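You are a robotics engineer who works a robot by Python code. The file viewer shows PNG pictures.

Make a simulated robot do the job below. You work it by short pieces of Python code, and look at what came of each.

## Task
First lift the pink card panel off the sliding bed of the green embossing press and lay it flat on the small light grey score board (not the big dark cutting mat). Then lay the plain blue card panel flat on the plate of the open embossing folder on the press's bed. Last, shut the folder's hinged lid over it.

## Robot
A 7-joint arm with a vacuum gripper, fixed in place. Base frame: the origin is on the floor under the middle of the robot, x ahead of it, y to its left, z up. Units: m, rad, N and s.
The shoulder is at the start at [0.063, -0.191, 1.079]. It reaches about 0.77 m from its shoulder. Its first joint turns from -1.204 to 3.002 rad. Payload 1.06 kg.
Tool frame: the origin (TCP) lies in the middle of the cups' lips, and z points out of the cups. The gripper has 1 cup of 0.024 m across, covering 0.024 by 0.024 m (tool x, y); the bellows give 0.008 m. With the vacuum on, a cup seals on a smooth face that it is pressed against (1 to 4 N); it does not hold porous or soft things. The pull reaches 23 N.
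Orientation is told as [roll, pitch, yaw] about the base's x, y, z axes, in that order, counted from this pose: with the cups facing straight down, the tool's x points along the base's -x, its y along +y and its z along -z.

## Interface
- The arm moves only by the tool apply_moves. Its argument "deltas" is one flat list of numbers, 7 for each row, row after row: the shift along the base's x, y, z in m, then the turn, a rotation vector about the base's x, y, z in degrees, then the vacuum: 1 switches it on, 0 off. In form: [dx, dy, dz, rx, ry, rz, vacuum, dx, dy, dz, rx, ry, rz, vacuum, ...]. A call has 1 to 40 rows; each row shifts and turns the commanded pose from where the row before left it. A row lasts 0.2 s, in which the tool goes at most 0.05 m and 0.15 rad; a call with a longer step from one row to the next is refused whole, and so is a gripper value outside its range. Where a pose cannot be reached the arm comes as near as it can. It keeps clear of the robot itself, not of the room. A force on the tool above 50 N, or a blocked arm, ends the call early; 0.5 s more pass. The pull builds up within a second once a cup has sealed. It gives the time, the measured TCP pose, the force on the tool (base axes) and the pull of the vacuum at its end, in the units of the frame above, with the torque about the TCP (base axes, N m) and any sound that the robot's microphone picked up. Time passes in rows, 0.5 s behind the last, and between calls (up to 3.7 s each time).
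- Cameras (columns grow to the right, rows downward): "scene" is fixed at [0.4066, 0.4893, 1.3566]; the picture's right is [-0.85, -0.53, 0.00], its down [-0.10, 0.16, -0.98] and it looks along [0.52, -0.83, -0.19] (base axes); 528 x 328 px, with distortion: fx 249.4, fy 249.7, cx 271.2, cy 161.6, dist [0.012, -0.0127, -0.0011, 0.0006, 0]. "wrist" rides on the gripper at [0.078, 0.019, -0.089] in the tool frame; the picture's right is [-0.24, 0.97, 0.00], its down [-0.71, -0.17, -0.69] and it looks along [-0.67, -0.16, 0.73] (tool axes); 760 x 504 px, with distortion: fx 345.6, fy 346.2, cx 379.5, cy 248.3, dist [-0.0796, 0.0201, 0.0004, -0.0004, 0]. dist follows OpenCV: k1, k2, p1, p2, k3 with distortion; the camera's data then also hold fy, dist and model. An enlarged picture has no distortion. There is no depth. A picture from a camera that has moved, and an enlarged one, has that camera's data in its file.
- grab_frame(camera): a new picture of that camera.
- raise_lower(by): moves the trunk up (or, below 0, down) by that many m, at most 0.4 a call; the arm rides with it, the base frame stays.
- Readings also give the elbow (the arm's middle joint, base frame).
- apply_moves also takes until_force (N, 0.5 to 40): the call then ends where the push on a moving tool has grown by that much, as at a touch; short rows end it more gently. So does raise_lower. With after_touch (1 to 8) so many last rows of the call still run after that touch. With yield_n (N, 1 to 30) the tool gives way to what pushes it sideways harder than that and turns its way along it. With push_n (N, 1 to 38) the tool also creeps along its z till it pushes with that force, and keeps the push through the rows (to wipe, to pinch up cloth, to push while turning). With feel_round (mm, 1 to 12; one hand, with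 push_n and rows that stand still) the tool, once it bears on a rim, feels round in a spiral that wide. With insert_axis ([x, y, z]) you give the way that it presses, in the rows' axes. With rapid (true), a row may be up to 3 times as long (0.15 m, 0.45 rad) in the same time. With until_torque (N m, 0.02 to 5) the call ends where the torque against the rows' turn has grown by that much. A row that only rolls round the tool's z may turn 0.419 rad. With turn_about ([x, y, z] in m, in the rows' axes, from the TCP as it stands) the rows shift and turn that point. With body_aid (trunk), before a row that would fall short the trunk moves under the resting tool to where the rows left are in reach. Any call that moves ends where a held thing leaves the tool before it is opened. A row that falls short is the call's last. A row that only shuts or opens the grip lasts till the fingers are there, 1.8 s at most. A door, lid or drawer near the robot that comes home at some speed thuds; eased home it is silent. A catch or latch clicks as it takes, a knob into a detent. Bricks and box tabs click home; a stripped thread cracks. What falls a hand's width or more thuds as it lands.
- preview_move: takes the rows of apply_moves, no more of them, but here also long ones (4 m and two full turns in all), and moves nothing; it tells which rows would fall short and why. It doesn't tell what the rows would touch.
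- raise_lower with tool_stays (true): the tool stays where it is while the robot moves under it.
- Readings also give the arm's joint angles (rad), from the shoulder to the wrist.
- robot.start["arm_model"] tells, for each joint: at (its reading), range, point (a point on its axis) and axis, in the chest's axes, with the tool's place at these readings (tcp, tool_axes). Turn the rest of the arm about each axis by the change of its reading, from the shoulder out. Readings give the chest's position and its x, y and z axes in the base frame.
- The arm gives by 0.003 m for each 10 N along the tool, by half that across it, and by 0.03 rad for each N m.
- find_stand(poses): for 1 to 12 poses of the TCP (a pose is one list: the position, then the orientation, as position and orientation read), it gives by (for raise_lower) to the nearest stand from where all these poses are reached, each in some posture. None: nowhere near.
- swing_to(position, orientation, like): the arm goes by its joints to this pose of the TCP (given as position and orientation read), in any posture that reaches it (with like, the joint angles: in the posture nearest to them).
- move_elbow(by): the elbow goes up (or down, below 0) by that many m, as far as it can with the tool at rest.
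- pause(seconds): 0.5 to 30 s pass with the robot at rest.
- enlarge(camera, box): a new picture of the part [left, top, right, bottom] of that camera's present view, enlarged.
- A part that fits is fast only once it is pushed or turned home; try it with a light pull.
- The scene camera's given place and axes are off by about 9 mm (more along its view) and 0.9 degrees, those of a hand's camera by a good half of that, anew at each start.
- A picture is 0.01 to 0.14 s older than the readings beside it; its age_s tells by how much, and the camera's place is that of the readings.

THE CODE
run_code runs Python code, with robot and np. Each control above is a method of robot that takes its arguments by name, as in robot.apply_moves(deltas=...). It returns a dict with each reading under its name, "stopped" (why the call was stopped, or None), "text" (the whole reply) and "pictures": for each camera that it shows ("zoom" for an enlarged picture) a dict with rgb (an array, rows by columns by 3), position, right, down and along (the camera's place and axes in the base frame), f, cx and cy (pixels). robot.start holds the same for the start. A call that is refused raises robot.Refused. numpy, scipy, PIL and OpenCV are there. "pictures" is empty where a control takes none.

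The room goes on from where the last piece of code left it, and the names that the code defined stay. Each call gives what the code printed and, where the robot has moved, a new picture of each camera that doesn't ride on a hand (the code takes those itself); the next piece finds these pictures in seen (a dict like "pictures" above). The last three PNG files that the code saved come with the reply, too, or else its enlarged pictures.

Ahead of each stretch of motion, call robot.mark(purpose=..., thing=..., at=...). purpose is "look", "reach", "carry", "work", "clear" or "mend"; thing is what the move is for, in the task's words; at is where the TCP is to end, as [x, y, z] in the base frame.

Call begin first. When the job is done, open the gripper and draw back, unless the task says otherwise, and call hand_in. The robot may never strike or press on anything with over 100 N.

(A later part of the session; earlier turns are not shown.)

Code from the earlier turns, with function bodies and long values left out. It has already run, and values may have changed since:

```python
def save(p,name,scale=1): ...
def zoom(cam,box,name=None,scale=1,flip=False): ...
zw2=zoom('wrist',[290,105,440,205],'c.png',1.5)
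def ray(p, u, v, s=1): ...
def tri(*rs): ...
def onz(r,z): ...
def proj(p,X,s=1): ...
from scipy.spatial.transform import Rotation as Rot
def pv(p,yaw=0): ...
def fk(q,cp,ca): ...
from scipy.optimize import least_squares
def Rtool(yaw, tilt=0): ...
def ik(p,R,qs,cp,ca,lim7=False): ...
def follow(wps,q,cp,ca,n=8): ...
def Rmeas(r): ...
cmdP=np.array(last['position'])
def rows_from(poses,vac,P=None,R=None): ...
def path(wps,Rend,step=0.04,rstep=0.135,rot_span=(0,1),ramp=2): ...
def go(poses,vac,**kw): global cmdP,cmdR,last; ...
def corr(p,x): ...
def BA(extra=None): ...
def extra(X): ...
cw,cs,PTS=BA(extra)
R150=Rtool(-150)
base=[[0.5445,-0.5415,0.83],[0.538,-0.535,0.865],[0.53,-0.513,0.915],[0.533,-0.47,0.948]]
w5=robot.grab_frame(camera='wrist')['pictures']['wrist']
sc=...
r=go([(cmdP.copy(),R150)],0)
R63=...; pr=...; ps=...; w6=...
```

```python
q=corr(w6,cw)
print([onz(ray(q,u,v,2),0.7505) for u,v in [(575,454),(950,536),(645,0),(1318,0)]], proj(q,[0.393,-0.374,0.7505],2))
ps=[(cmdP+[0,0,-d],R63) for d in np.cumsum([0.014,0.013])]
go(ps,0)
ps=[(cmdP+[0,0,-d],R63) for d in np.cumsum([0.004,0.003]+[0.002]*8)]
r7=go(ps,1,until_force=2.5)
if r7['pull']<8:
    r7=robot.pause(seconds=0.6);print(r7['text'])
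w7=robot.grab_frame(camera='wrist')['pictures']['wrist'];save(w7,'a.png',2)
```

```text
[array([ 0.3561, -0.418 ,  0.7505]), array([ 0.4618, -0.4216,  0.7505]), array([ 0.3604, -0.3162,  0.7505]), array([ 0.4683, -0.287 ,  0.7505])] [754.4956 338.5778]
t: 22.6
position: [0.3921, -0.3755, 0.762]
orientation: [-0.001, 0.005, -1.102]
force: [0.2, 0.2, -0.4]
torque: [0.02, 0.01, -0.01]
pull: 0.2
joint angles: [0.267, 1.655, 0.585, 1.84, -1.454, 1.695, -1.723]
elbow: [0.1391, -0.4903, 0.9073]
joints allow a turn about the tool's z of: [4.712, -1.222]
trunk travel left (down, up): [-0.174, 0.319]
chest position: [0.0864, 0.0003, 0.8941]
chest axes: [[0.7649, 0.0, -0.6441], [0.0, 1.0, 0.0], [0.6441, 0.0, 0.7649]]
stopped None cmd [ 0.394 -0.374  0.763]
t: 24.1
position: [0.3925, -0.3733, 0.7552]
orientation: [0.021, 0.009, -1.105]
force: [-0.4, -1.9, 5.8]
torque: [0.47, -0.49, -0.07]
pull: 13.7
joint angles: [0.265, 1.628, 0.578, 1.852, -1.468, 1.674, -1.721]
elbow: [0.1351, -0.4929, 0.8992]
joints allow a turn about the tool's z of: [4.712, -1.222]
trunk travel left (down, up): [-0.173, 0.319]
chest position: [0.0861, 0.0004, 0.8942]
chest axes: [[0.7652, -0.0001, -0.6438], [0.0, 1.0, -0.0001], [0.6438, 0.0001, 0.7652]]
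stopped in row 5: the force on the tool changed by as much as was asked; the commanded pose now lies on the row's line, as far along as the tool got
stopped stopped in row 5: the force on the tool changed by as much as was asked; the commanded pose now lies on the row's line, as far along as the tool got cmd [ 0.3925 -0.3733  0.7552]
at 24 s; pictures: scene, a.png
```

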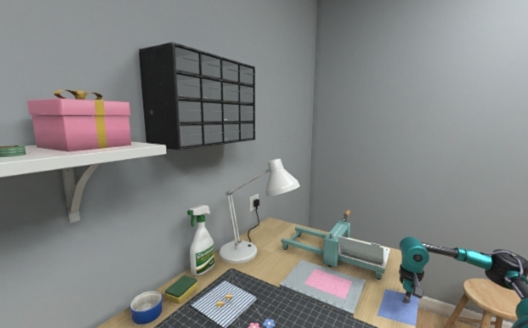

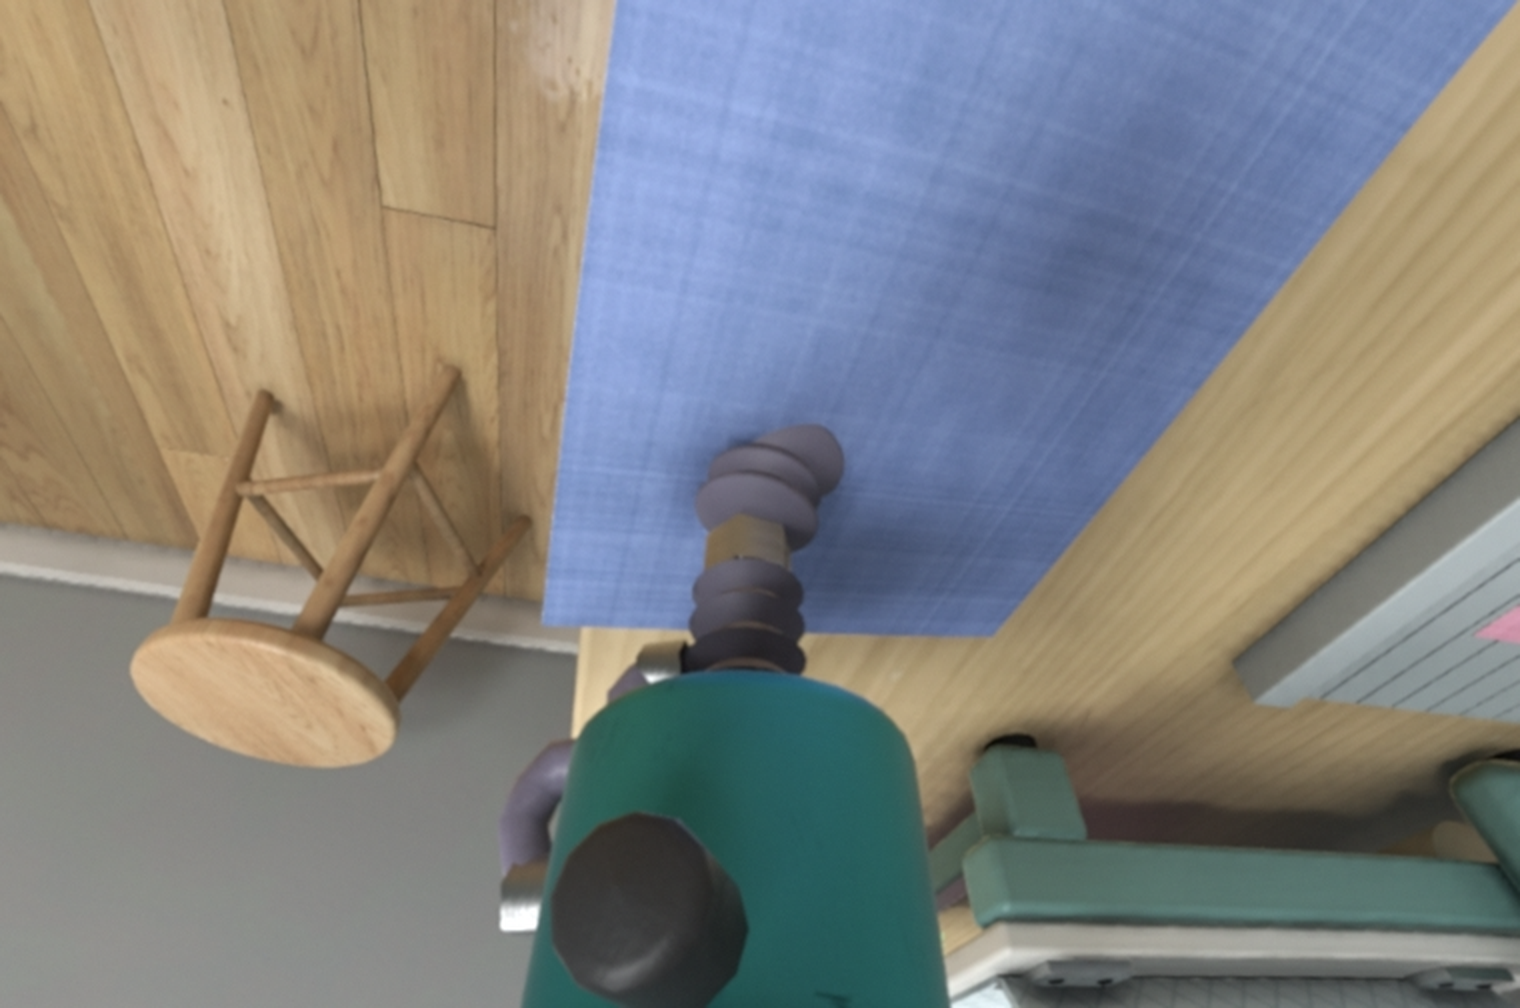

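```python
zs8=zoom('scene',[365,268,445,328],'a.png',2)
zw10=zoom('wrist',[250,170,530,355],'b.png',1.5)
w7b=robot.grab_frame(camera='wrist');print(w7b['text']);save(w7b['pictures']['wrist'],'c.png',2)
```

```text
{'f': 1355.7, 'cx': -462.7, 'cy': -577.2} (328, 528, 3)
{'f': 919.4, 'cx': 350.4, 'cy': 213.4} (505, 760, 3)
taken
at 24 s; pictures: a.png, b.png, c.png
```

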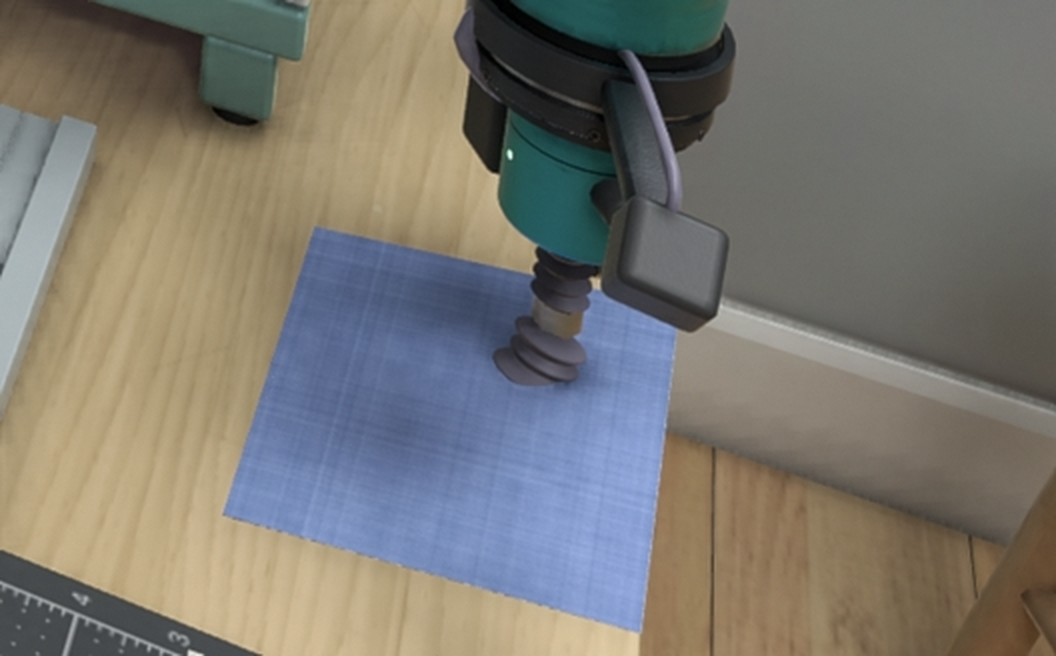

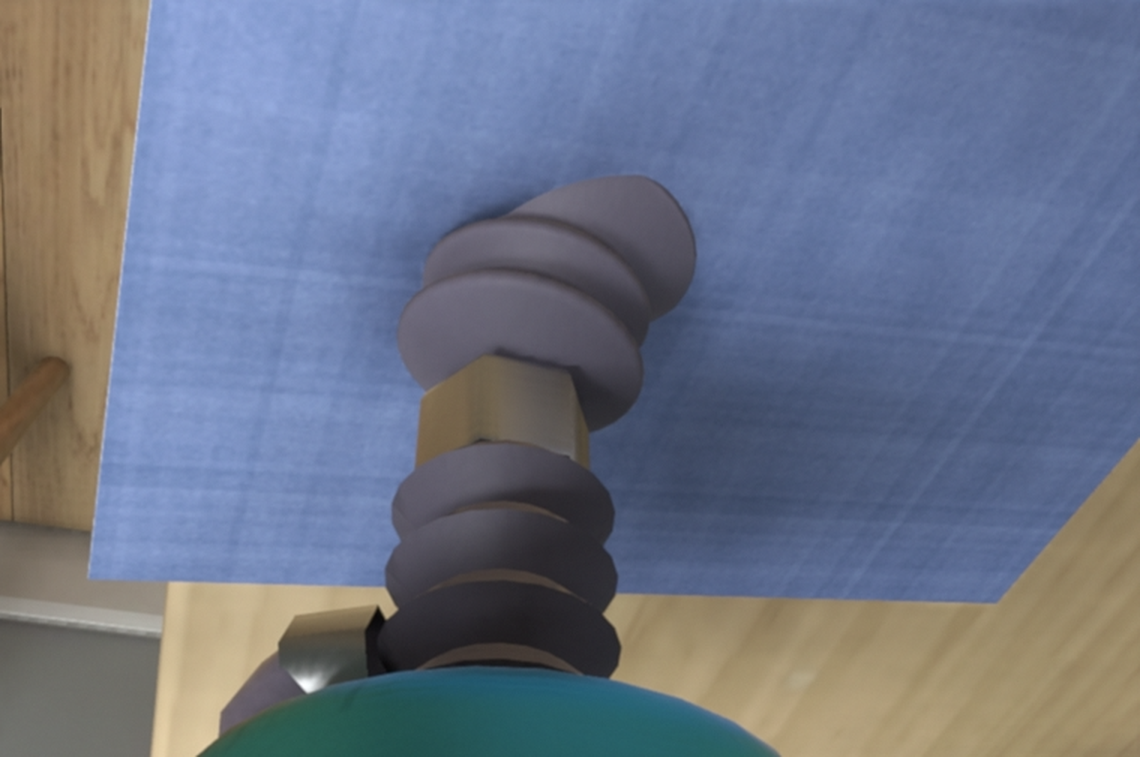

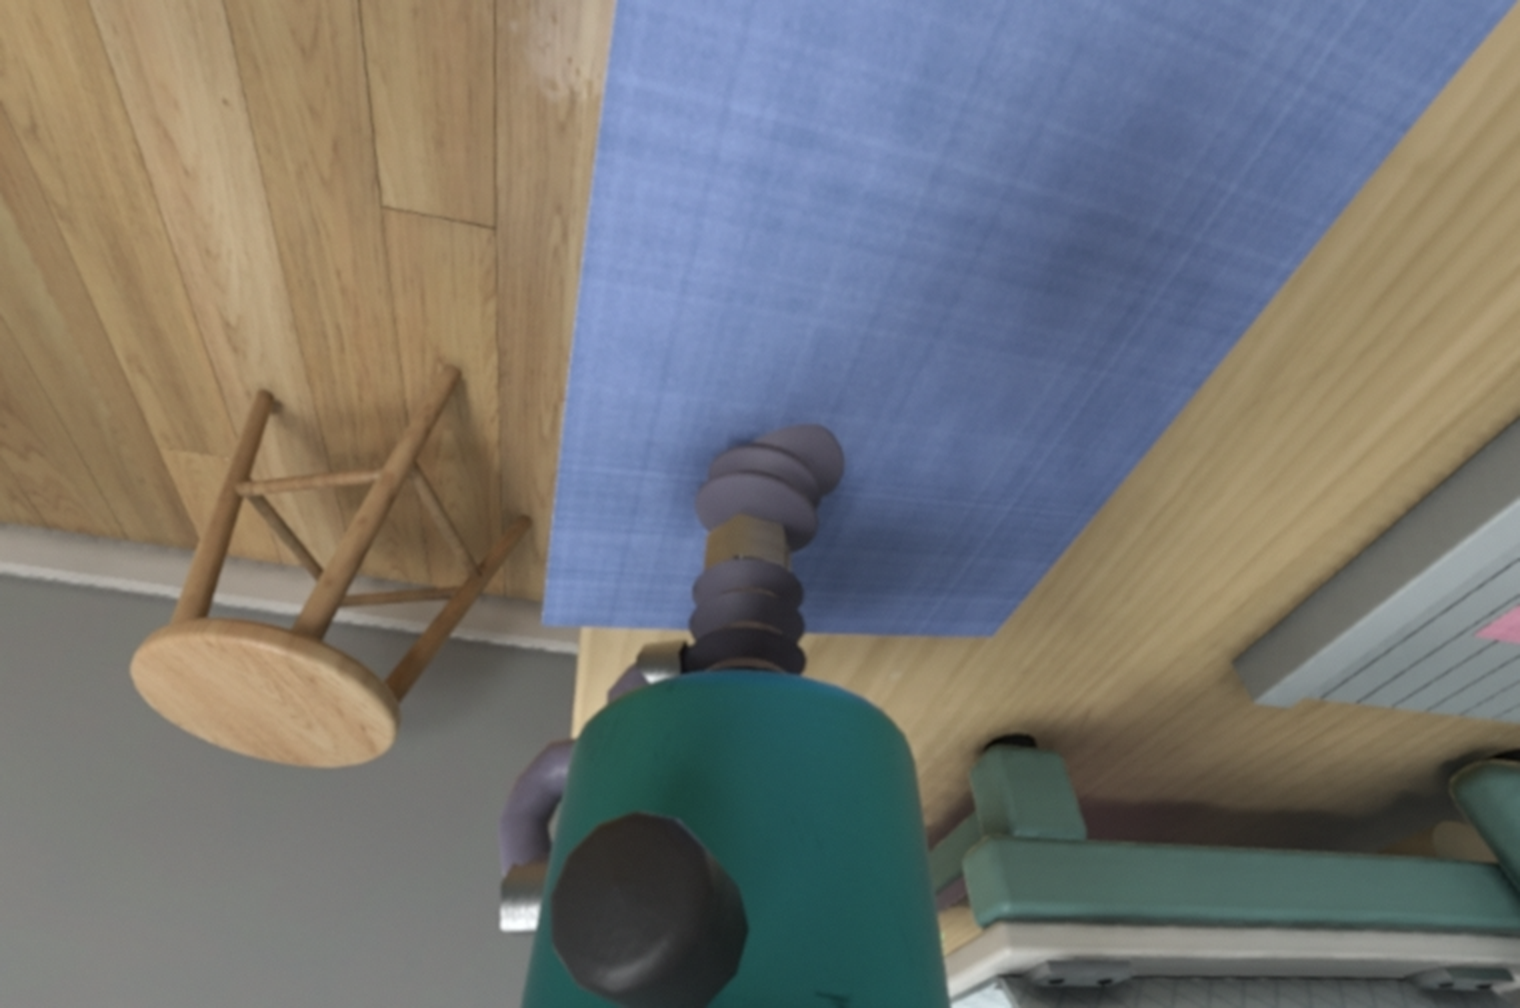

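```python
HW,HL=0.0527,0.0745
CN={'Nm':[-HW,-HL,0],'Fm':[HW,-HL,0],'Fp':[HW,HL,0],'Np':[-HW,HL,0]}
def fitcard(pts,edges,x0):
    def f(x):
        R=Rot.from_rotvec(x[3:]).as_matrix();res=[]
        for k,p,u,v,s in pts:
            X=x[:3]+R@CN[k];o,d=ray(p,u,v,s);res+=list(np.cross(X-o,d)*1000)
        for k1,k2,p,u,v,s in edges:
            A=x[:3]+R@CN[k1];B=x[:3]+R@CN[k2];o,d=ray(p,u,v,s);n=np.cross(B-A,d);res.append((A-o)@n/np.linalg.norm(n)*1000)
        return res
    s=least_squares(f,x0);R=Rot.from_rotvec(s.x[3:]).as_matrix()
    print('res',np.round(s.fun,1));print('c',s.x[:3],'rot deg',np.degrees(s.x[3:]))
    for k in CN: print(k,s.x[:3]+R@CN[k])
    return s.x
qs=corr(zs8,cs);qw=corr(w7,cw)
x=fitcard([('Fm',qs,316,227,2),('Fp',qs,224,516,2),('Np',qs,642,632,2),('Nm',qw,542,625,2),('Fm',qw,993,636,2)],[('Nm','Np',qw,617,0,2),('Fm','Fp',qw,1519,2,2),('Nm','Np',qs,677,335,2)],[0.41,-0.345,0.76,0,0,0])
```

```text
res [ 1.1  0.8 -1.1  0.3  1.  -1.3  0.6  0.2 -0.3 -0.5 -0.6  1.  -0.7 -0.2
 -0.4  1.5  1.6 -0.3]
c [ 0.4138 -0.34    0.7611] rot deg [-0.1151  9.5937 -2.0793]
Nm [ 0.3592 -0.4125  0.7702]
Fm [ 0.463  -0.4164  0.7527]
Fp [ 0.4684 -0.2675  0.7519]
Np [ 0.3645 -0.2636  0.7695]
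at 24 s; pictures: none, as the robot has not moved
```

```python
robot.mark(purpose='mend',thing='plain blue card panel',at=[0.396,-0.374,0.77])
# commanded orientation is still the upright one
cmdR=R63
ps=[(cmdP+np.array(d),R63) for d in ([0,0,0.004],[0.001,0,0.010],[0.003,0,0.016])]
r8=go(ps,1)
zs9=zoom('scene',[365,268,445,328],'a.png',2)
w8=robot.grab_frame(camera='wrist')['pictures']['wrist'];save(w8,'b.png',2)
```

```text
t: 25.1
position: [0.3965, -0.3729, 0.7708]
orientation: [0.008, 0.006, -1.104]
force: [-0.6, -1.1, 2.2]
torque: [0.22, -0.22, -0.13]
pull: 13.6
joint angles: [0.272, 1.674, 0.585, 1.826, -1.431, 1.689, -1.721]
elbow: [0.1427, -0.4916, 0.916]
joints allow a turn about the tool's z of: [4.712, -1.222]
trunk travel left (down, up): [-0.173, 0.319]
chest position: [0.0862, 0.0003, 0.8942]
chest axes: [[0.765, 0.0, -0.644], [0.0, 1.0, 0.0], [0.644, 0.0, 0.765]]
stopped None cmd [ 0.3955 -0.3733  0.7712]
{'f': 1355.7, 'cx': -462.7, 'cy': -577.2} (328, 528, 3)
at 25 s; pictures: scene, a.png, b.png
```

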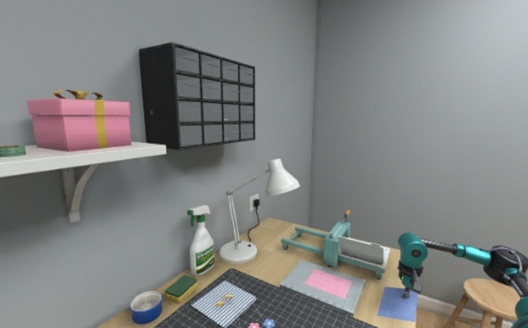

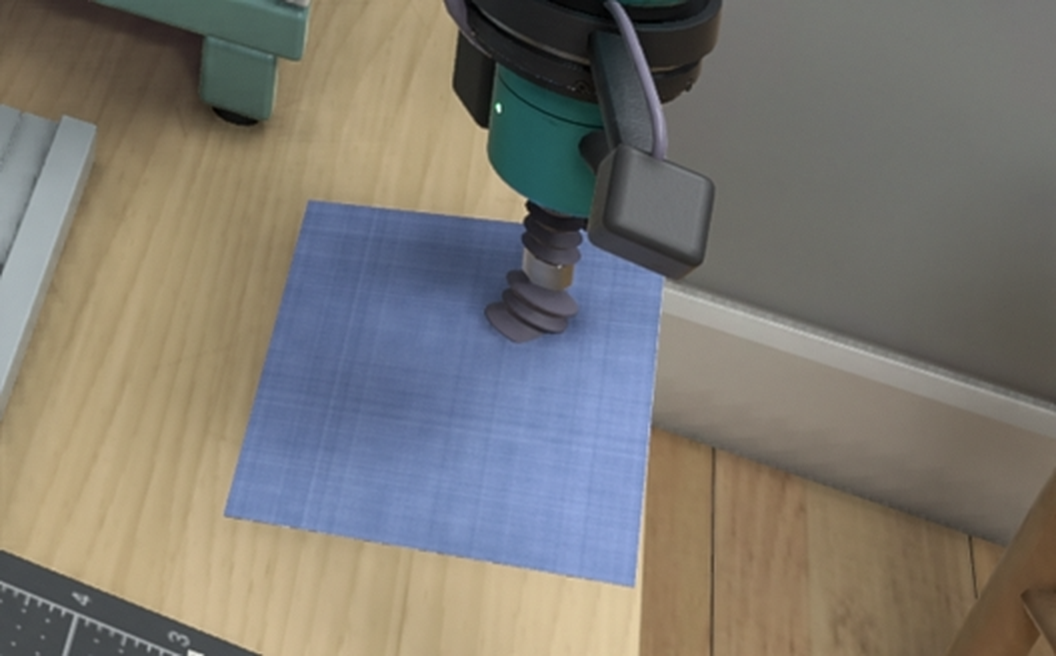

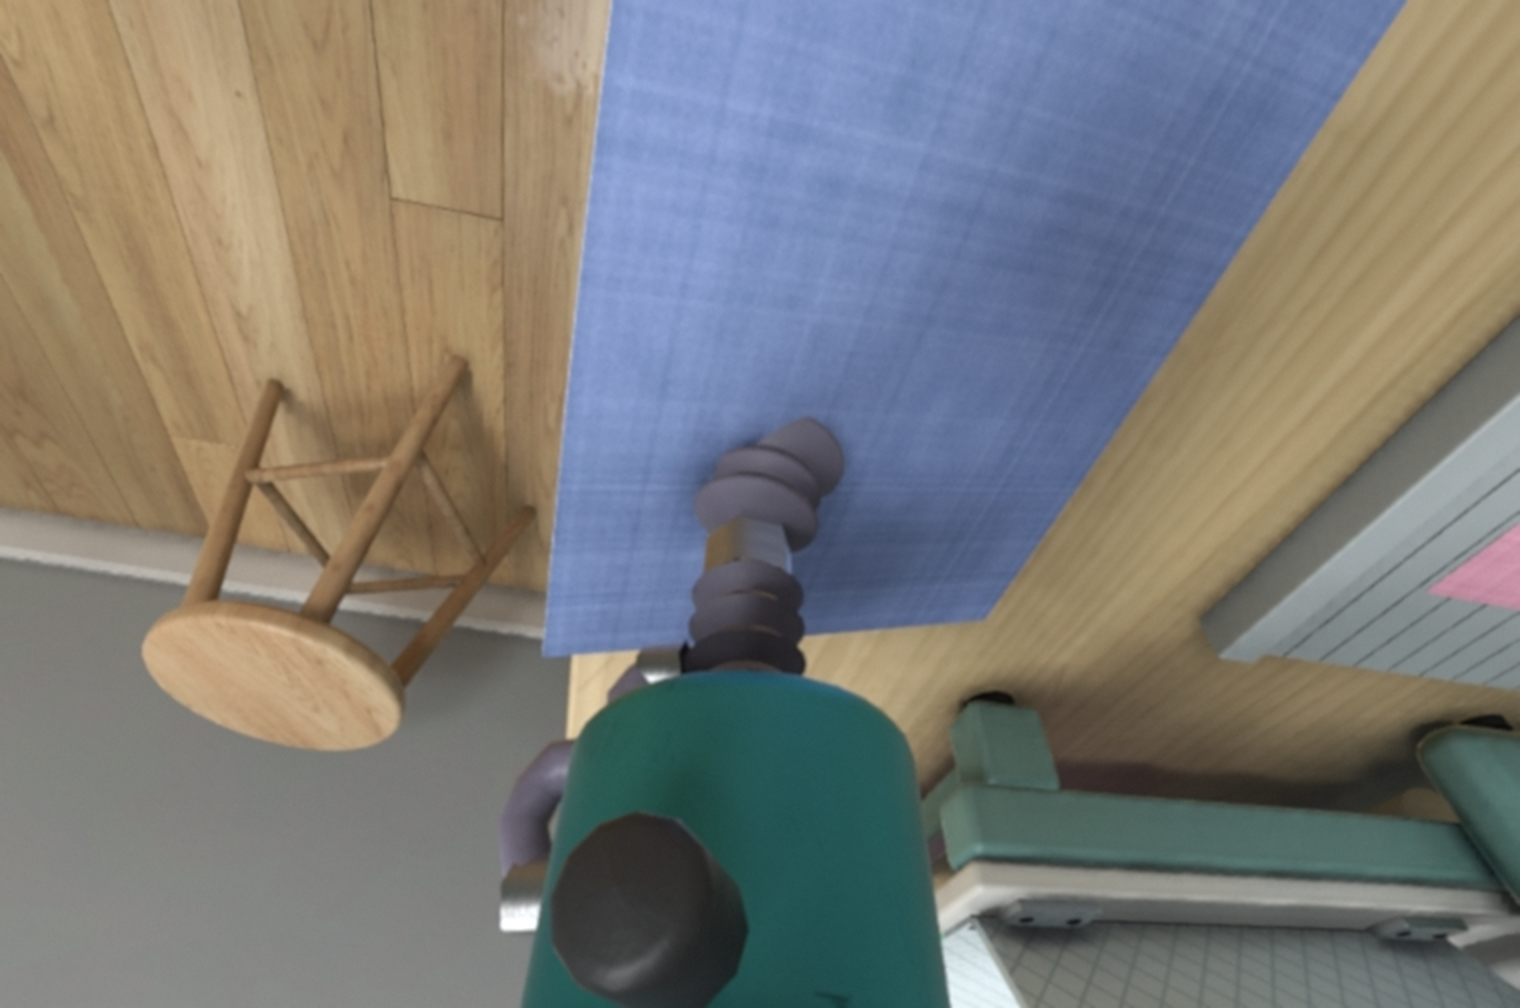

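```python
robot.mark(purpose='mend',thing='plain blue card panel',at=[0.396,-0.373,0.771])
r9=go([(cmdP.copy(),R63)]*2,0)
zs10=zoom('scene',[365,268,445,328],'a.png',2)
w9=robot.grab_frame(camera='wrist')['pictures']['wrist'];save(w9,'b.png',2)
```

```text
t: 26.5
position: [0.3961, -0.3727, 0.7693]
orientation: [0.005, 0.0, -1.108]
force: [0.6, -1.0, 0.5]
mean force: [0.11, -0.84, 1.96]
torque: [0.11, -0.11, -0.08]
pull: 0.1
joint angles: [0.272, 1.677, 0.583, 1.831, -1.438, 1.689, -1.716]
elbow: [0.144, -0.492, 0.9147]
joints allow a turn about the tool's z of: [4.712, -1.222]
trunk travel left (down, up): [-0.173, 0.319]
chest position: [0.0863, 0.0003, 0.8942]
chest axes: [[0.765, 0.0, -0.6441], [0.0, 1.0, 0.0], [0.6441, 0.0, 0.765]]
stopped None cmd [ 0.3955 -0.3733  0.7712]
{'f': 1355.7, 'cx': -462.7, 'cy': -577.2} (328, 528, 3)
at 27 s; pictures: scene, a.png, b.png
```

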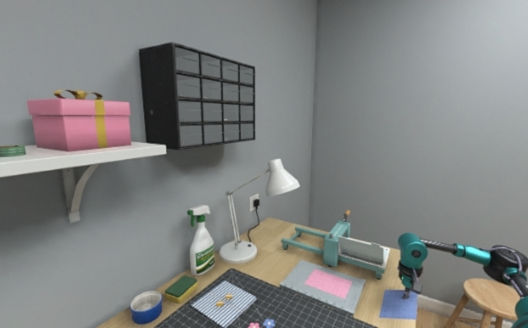

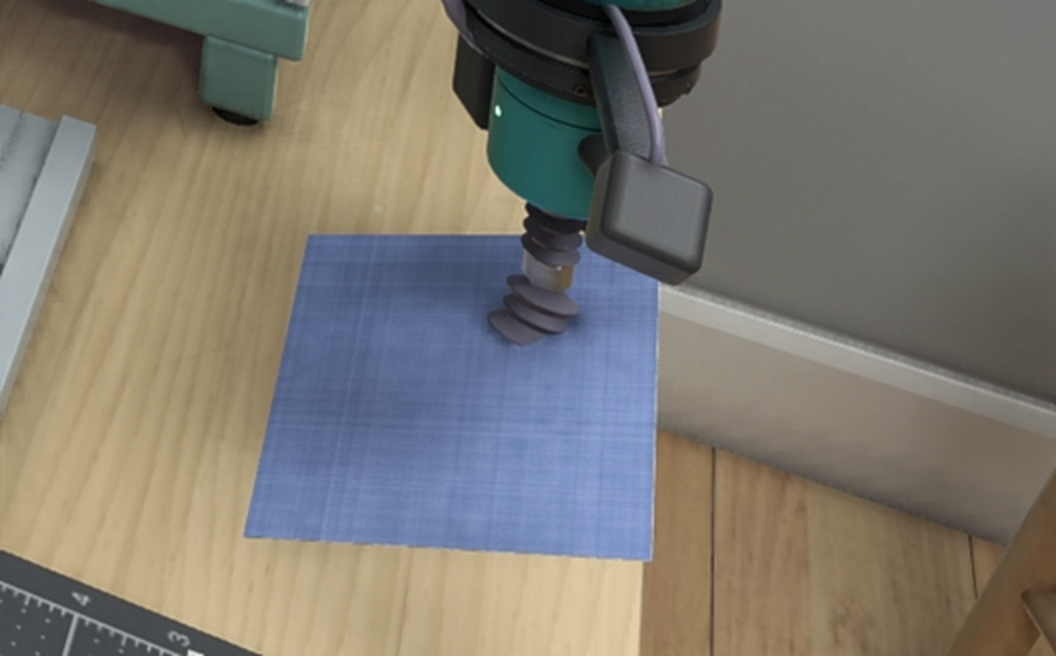

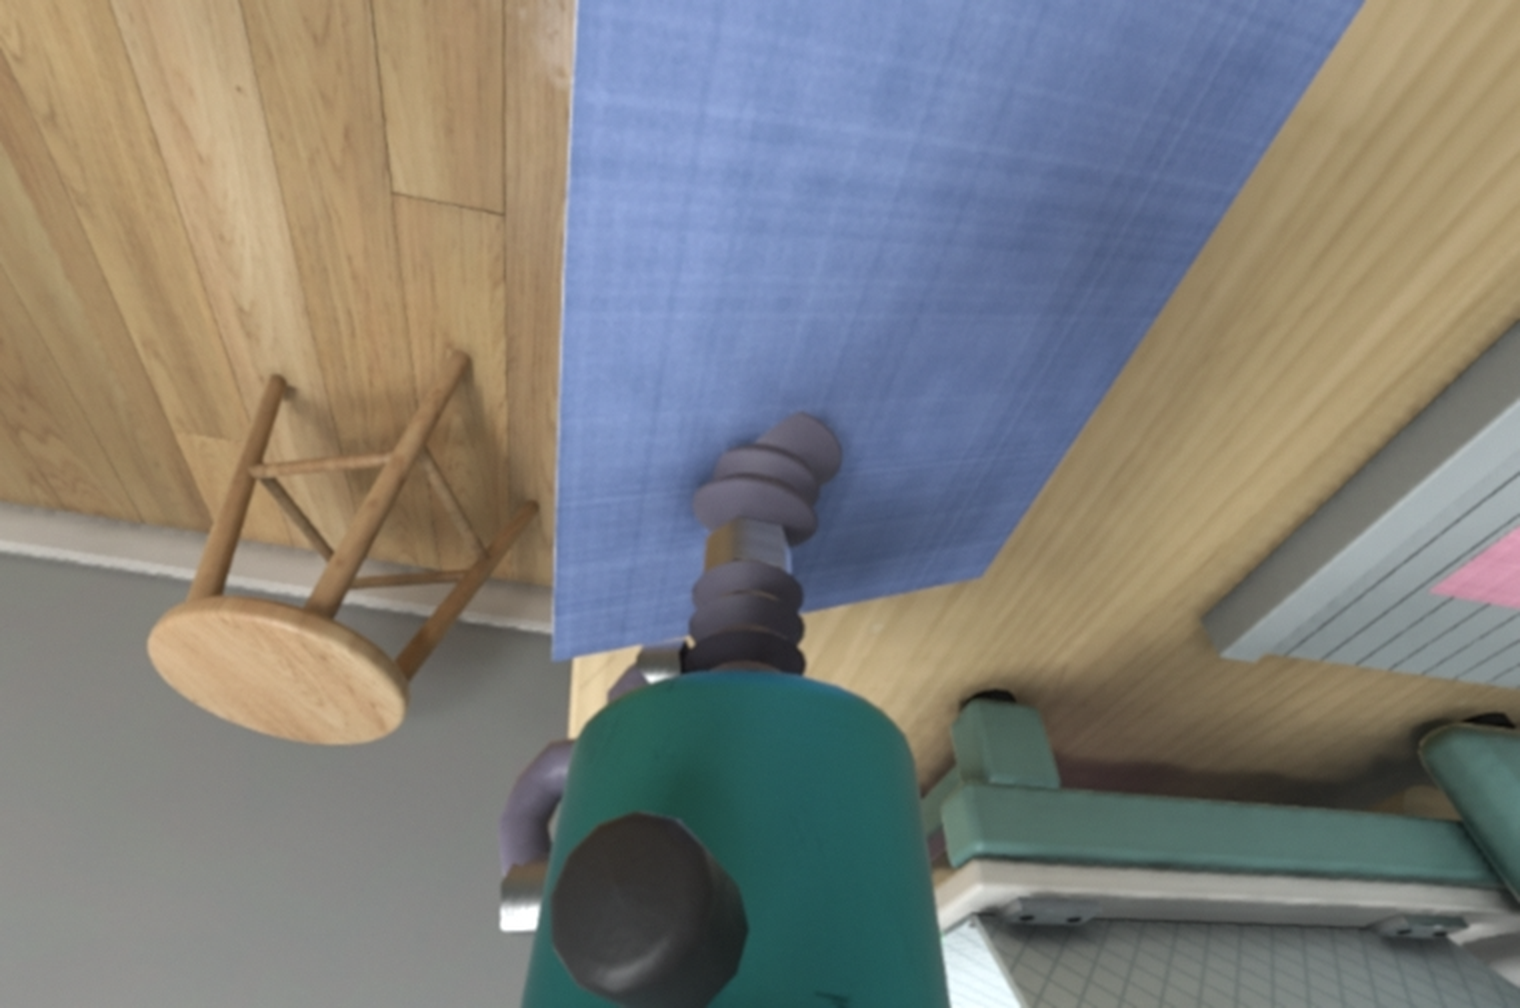

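```python
zs11=zoom('scene',[365,268,445,328],'a.png',2)
w10=robot.grab_frame(camera='wrist')['pictures']['wrist'];save(w10,'b.png',2)
zw11=zoom('wrist',[318,195,448,281],'c.png',1.5)
```

```text
{'f': 1355.7, 'cx': -462.7, 'cy': -577.2} (328, 528, 3)
{'f': 2011.0, 'cx': 359.1, 'cy': 312.5} (505, 760, 3)
at 27 s; pictures: a.png, b.png, c.png
```

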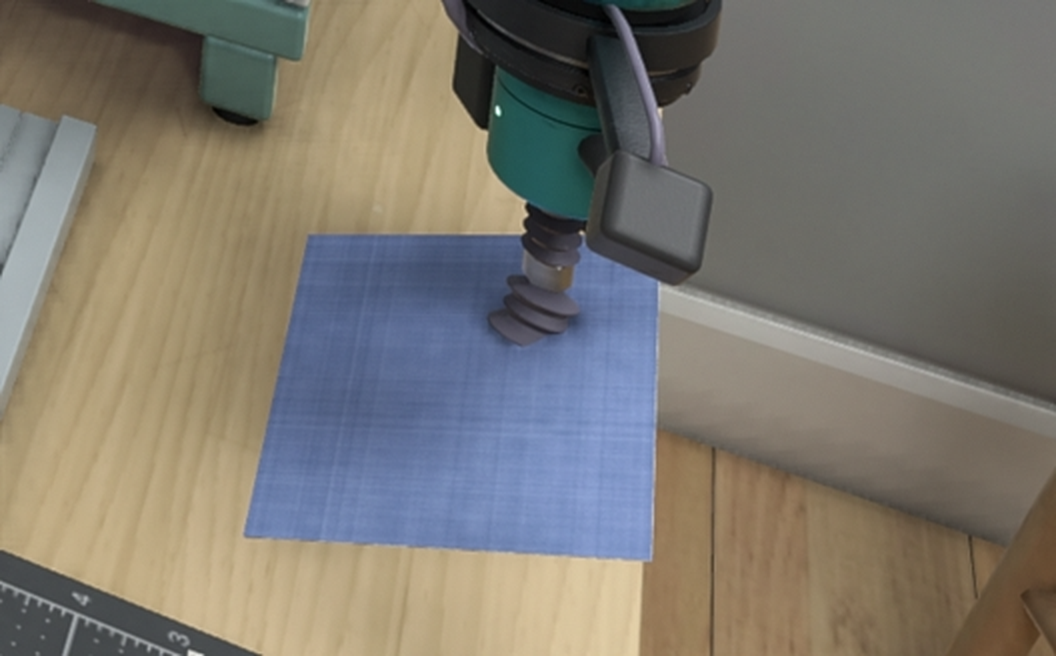

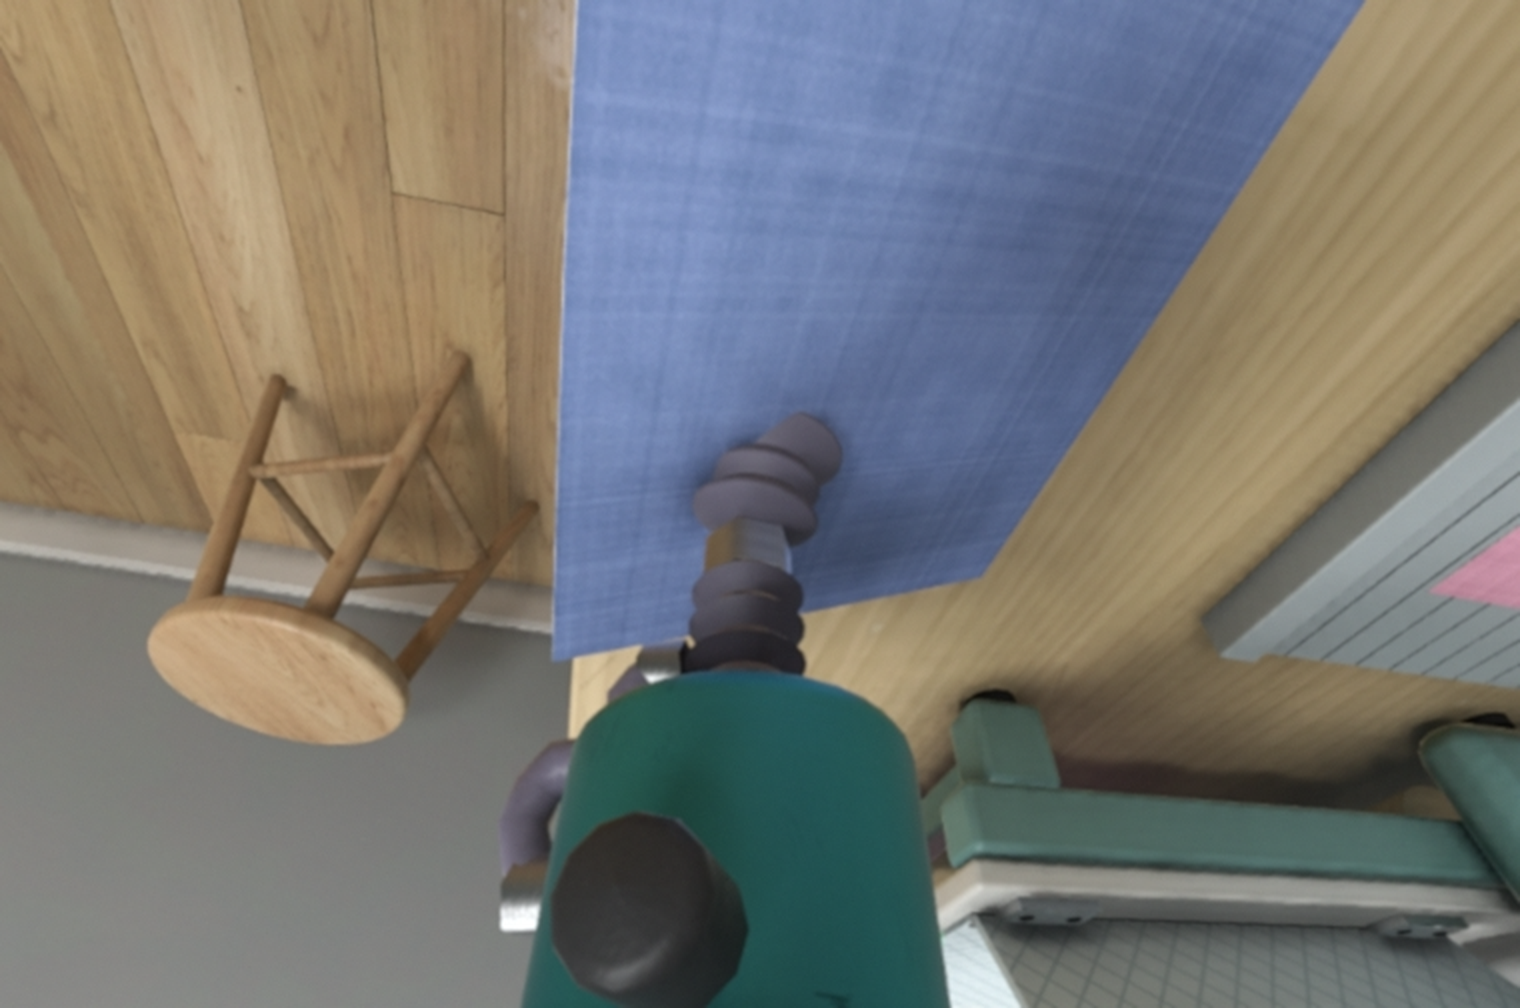

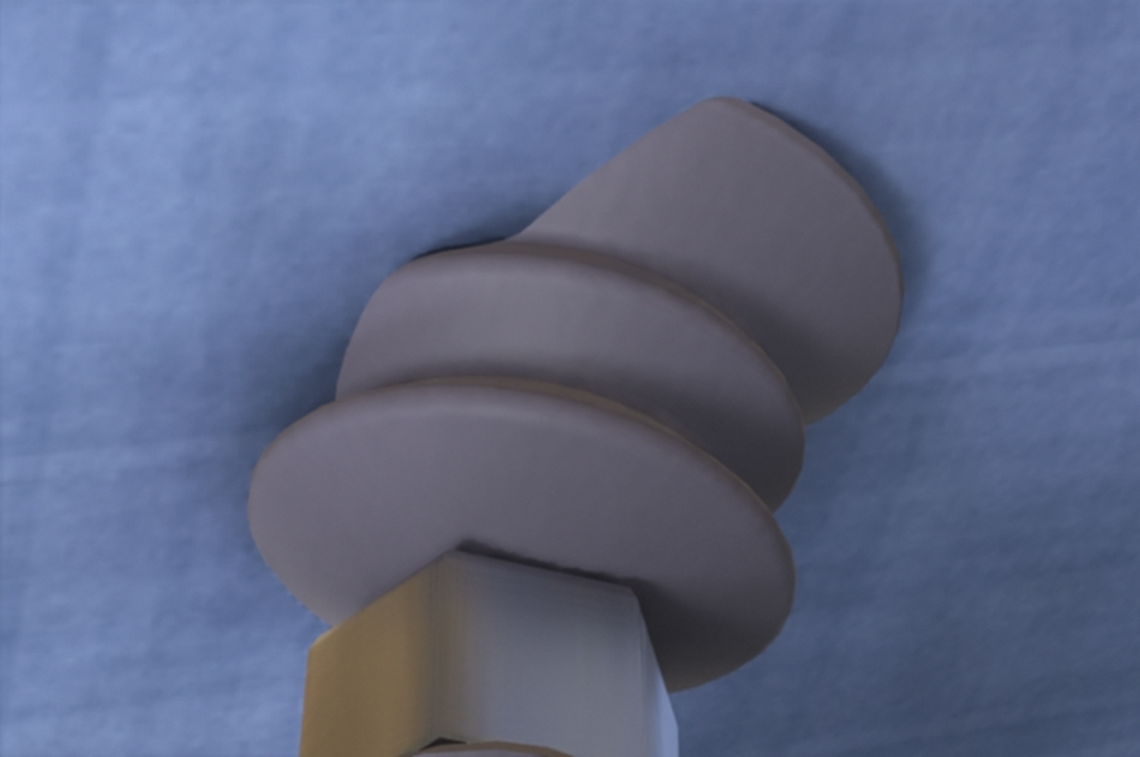

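```python
qs=corr(zs9,cs);qw=corr(w8,cw)
x8=fitcard([('Fm',qs,309,200,2),('Fp',qs,225,516,2),('Np',qs,635,586,2),('Nm',qw,543,657,2),('Fm',qw,985,620,2)],[('Nm','Np',qw,612,0,2),('Fm','Fp',qw,1406,2,2)],x)
qs=corr(zs11,cs);qw=corr(w10,cw)
x9=fitcard([('Fm',qs,309,235,2),('Fp',qs,245,537,2),('Np',qs,651,560,2),('Nm',qw,553,661,2),('Fm',qw,984,577,2)],[('Nm','Np',qw,579,0,2),('Fm','Fp',qw,1364,2,2)],x)
# cup tilt from the visible lip arc
qz=corr(zw11,cw);T9=np.array(r9['position'])
arc=[(730,97),(760,107),(800,132),(840,166),(875,208),(897,255),(901,300),(888,355),(860,392),(820,419)]
for h in (0.012,0.016,0.02):
    def f(a):
        R=Rot.from_rotvec([a[0],a[1],0]).as_matrix();n=R[:,2];c=T9+[0,0,h]-n*h
        out=[]
        for u,v in arc:
            o,d=ray(qz,u,v,1.5);X=o+d*((c-o)@n)/(d@n);out.append((np.linalg.norm(X-c)-0.012)*1000)
        return out
    s=least_squares(f,[0,-0.3]);n=Rot.from_rotvec([*s.x,0]).as_matrix()[:,2];c=T9+[0,0,h]-n*h
    Rc=Rot.from_rotvec(x9[3:]).as_matrix()
    print(h,np.degrees(s.x),np.round(s.fun,2),'lip centre in card',Rc.T@(c-x9[:3]),'rel',np.degrees(np.arccos(n@Rc[:,2])))
```

```text
res [ 1.4  1.2 -1.6 -0.1  1.3 -1.7  0.9  0.4 -0.5 -0.3 -0.7  1.2 -1.1 -0.5
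 -0.3  1.8  1.8]
c [ 0.4171 -0.3389  0.7728] rot deg [-3.794  16.9077 -1.3778]
Nm [ 0.3656 -0.4114  0.7932]
Fm [ 0.4664 -0.4149  0.7627]
Fp [ 0.4685 -0.2663  0.7525]
Np [ 0.3677 -0.2628  0.783 ]
res [ 0.6  1.2 -1.7 -0.6  1.2 -1.5  0.8  0.2 -0.3  0.  -0.7  1.1 -0.5 -0.5
  0.1  1.7  1.2]
c [ 0.4149 -0.336   0.7726] rot deg [-0.4294 22.3569  1.0554]
Nm [ 0.3676 -0.4113  0.7929]
Fm [ 0.4651 -0.4096  0.7528]
Fp [ 0.4622 -0.2606  0.7523]
Np [ 0.3647 -0.2624  0.7924]
0.012 [ 10.161  -22.6825] [ 1.29  1.82  2.22  2.52  2.68  2.51  1.96  1.04  0.06 -0.98] lip centre in card [-0.0129 -0.0344 -0.0078] rel 46.25778377098152
0.016 [ 19.8094 -19.0258] [-0.37  0.12  0.37  0.49  0.5   0.29 -0.09 -0.28 -0.16  0.24] lip centre in card [-0.0126 -0.0311 -0.0069] rel 45.93620539281069
0.02 [  9.0407 -14.539 ] [-0.83 -0.43 -0.17  0.09  0.33  0.44  0.32  0.15 -0.11 -0.46] lip centre in card [-0.0124 -0.0333 -0.0078] rel 38.08743956781563
at 27 s; pictures: none, as the robot has not moved
```

```python
robot.mark(purpose='mend',thing='plain blue card panel',at=[0.445,-0.348,0.805])
ps=path([[0.408,-0.367,0.787],[0.428,-0.357,0.799],[0.445,-0.348,0.805]],R63,step=0.01,ramp=1)
print(len(ps))
r10=go(ps,0)
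zs12=zoom('scene',[350,255,445,328],'a.png',2)
w11=robot.grab_frame(camera='wrist')['pictures']['wrist'];save(w11,'b.png',2)
```

```text
8
t: 28.6
position: [0.4461, -0.35, 0.8029]
orientation: [0.0, -0.001, -1.105]
force: [1.4, -0.1, -0.2]
torque: [0.01, 0.02, 0.01]
pull: 0.0
joint angles: [0.143, 1.958, 0.618, 1.665, -1.244, 1.564, -1.726]
elbow: [0.1882, -0.4646, 0.978]
joints allow a turn about the tool's z of: [5.061, -1.222]
trunk travel left (down, up): [-0.173, 0.319]
chest position: [0.0864, 0.0003, 0.8941]
chest axes: [[0.7649, 0.0, -0.6441], [0.0, 1.0, 0.0], [0.6441, 0.0, 0.7649]]
stopped None cmd [ 0.445 -0.348  0.805]
{'f': 1116.2, 'cx': -301.0, 'cy': -417.2} (328, 528, 3)
at 29 s; pictures: scene, a.png, b.png
```

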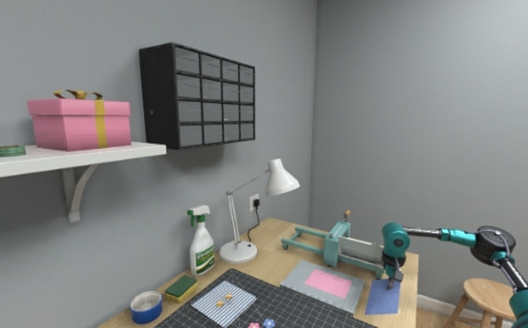

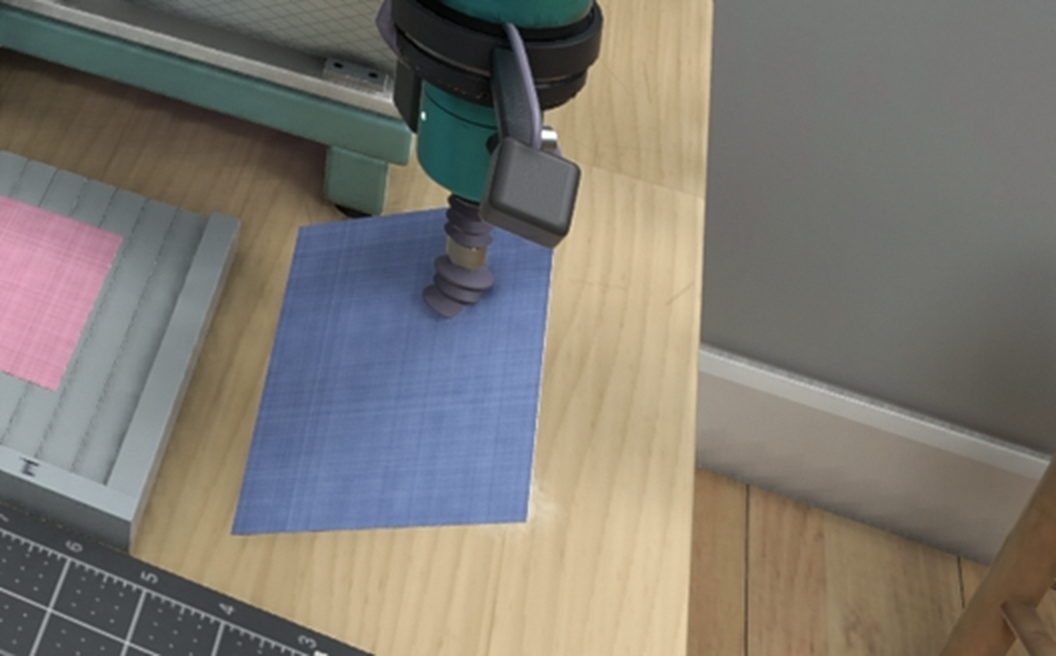

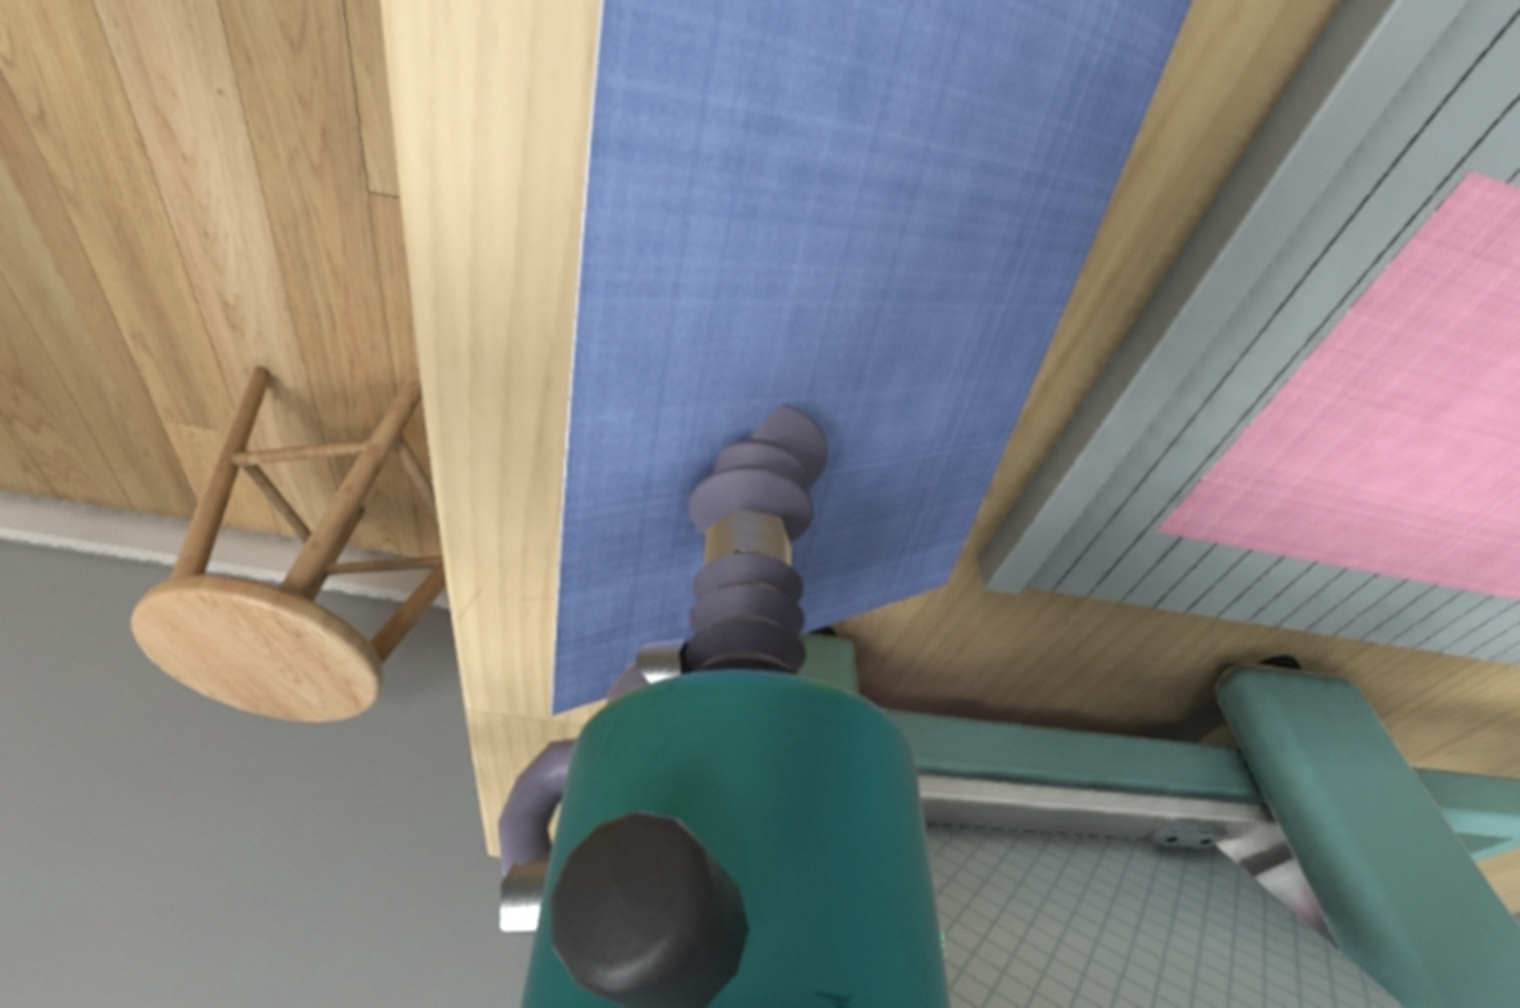

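```python
qs=corr(zs12,cs);qw=corr(w11,cw)
x10=fitcard([('Fm',qs,300,227,2),('Fp',qs,232,534,2),('Np',qs,528,521,2),('Nm',qw,553,716,2),('Fm',qw,948,584,2)],[('Nm','Np',qw,604,0,2),('Fm','Fp',qw,1191,2,2)],x9)
Rc=Rot.from_rotvec(x10[3:]).as_matrix();print('tcp in card',Rc.T@(np.array(r10['position'])-x10[:3]),Rc[:,2])
zs13=zoom('scene',[350,255,445,328],'a.png',2)
w12=robot.grab_frame(camera='wrist')['pictures']['wrist'];save(w12,'b.png',2)
zw12=zoom('wrist',[318,195,448,281],'c.png',1.5)
```

```text
res [ 0.8  1.2 -1.7 -0.9  1.  -1.3  0.9  0.7 -0.9  0.2 -0.6  1.1 -0.7 -0.7
  0.3  1.7  1.6]
c [ 0.4604 -0.3161  0.7954] rot deg [-12.409   32.3704  -1.2544]
Nm [ 0.4188 -0.3847  0.8388]
Fm [ 0.5079 -0.3931  0.7831]
Fp [ 0.5021 -0.2476  0.7519]
Np [ 0.413  -0.2391  0.8076]
tcp in card [-0.0134 -0.0341 -0.0081] [0.5334 0.1976 0.8225]
{'f': 1116.2, 'cx': -301.0, 'cy': -417.2} (328, 528, 3)
{'f': 2011.0, 'cx': 359.1, 'cy': 312.5} (505, 760, 3)
at 29 s; pictures: a.png, b.png, c.png
```

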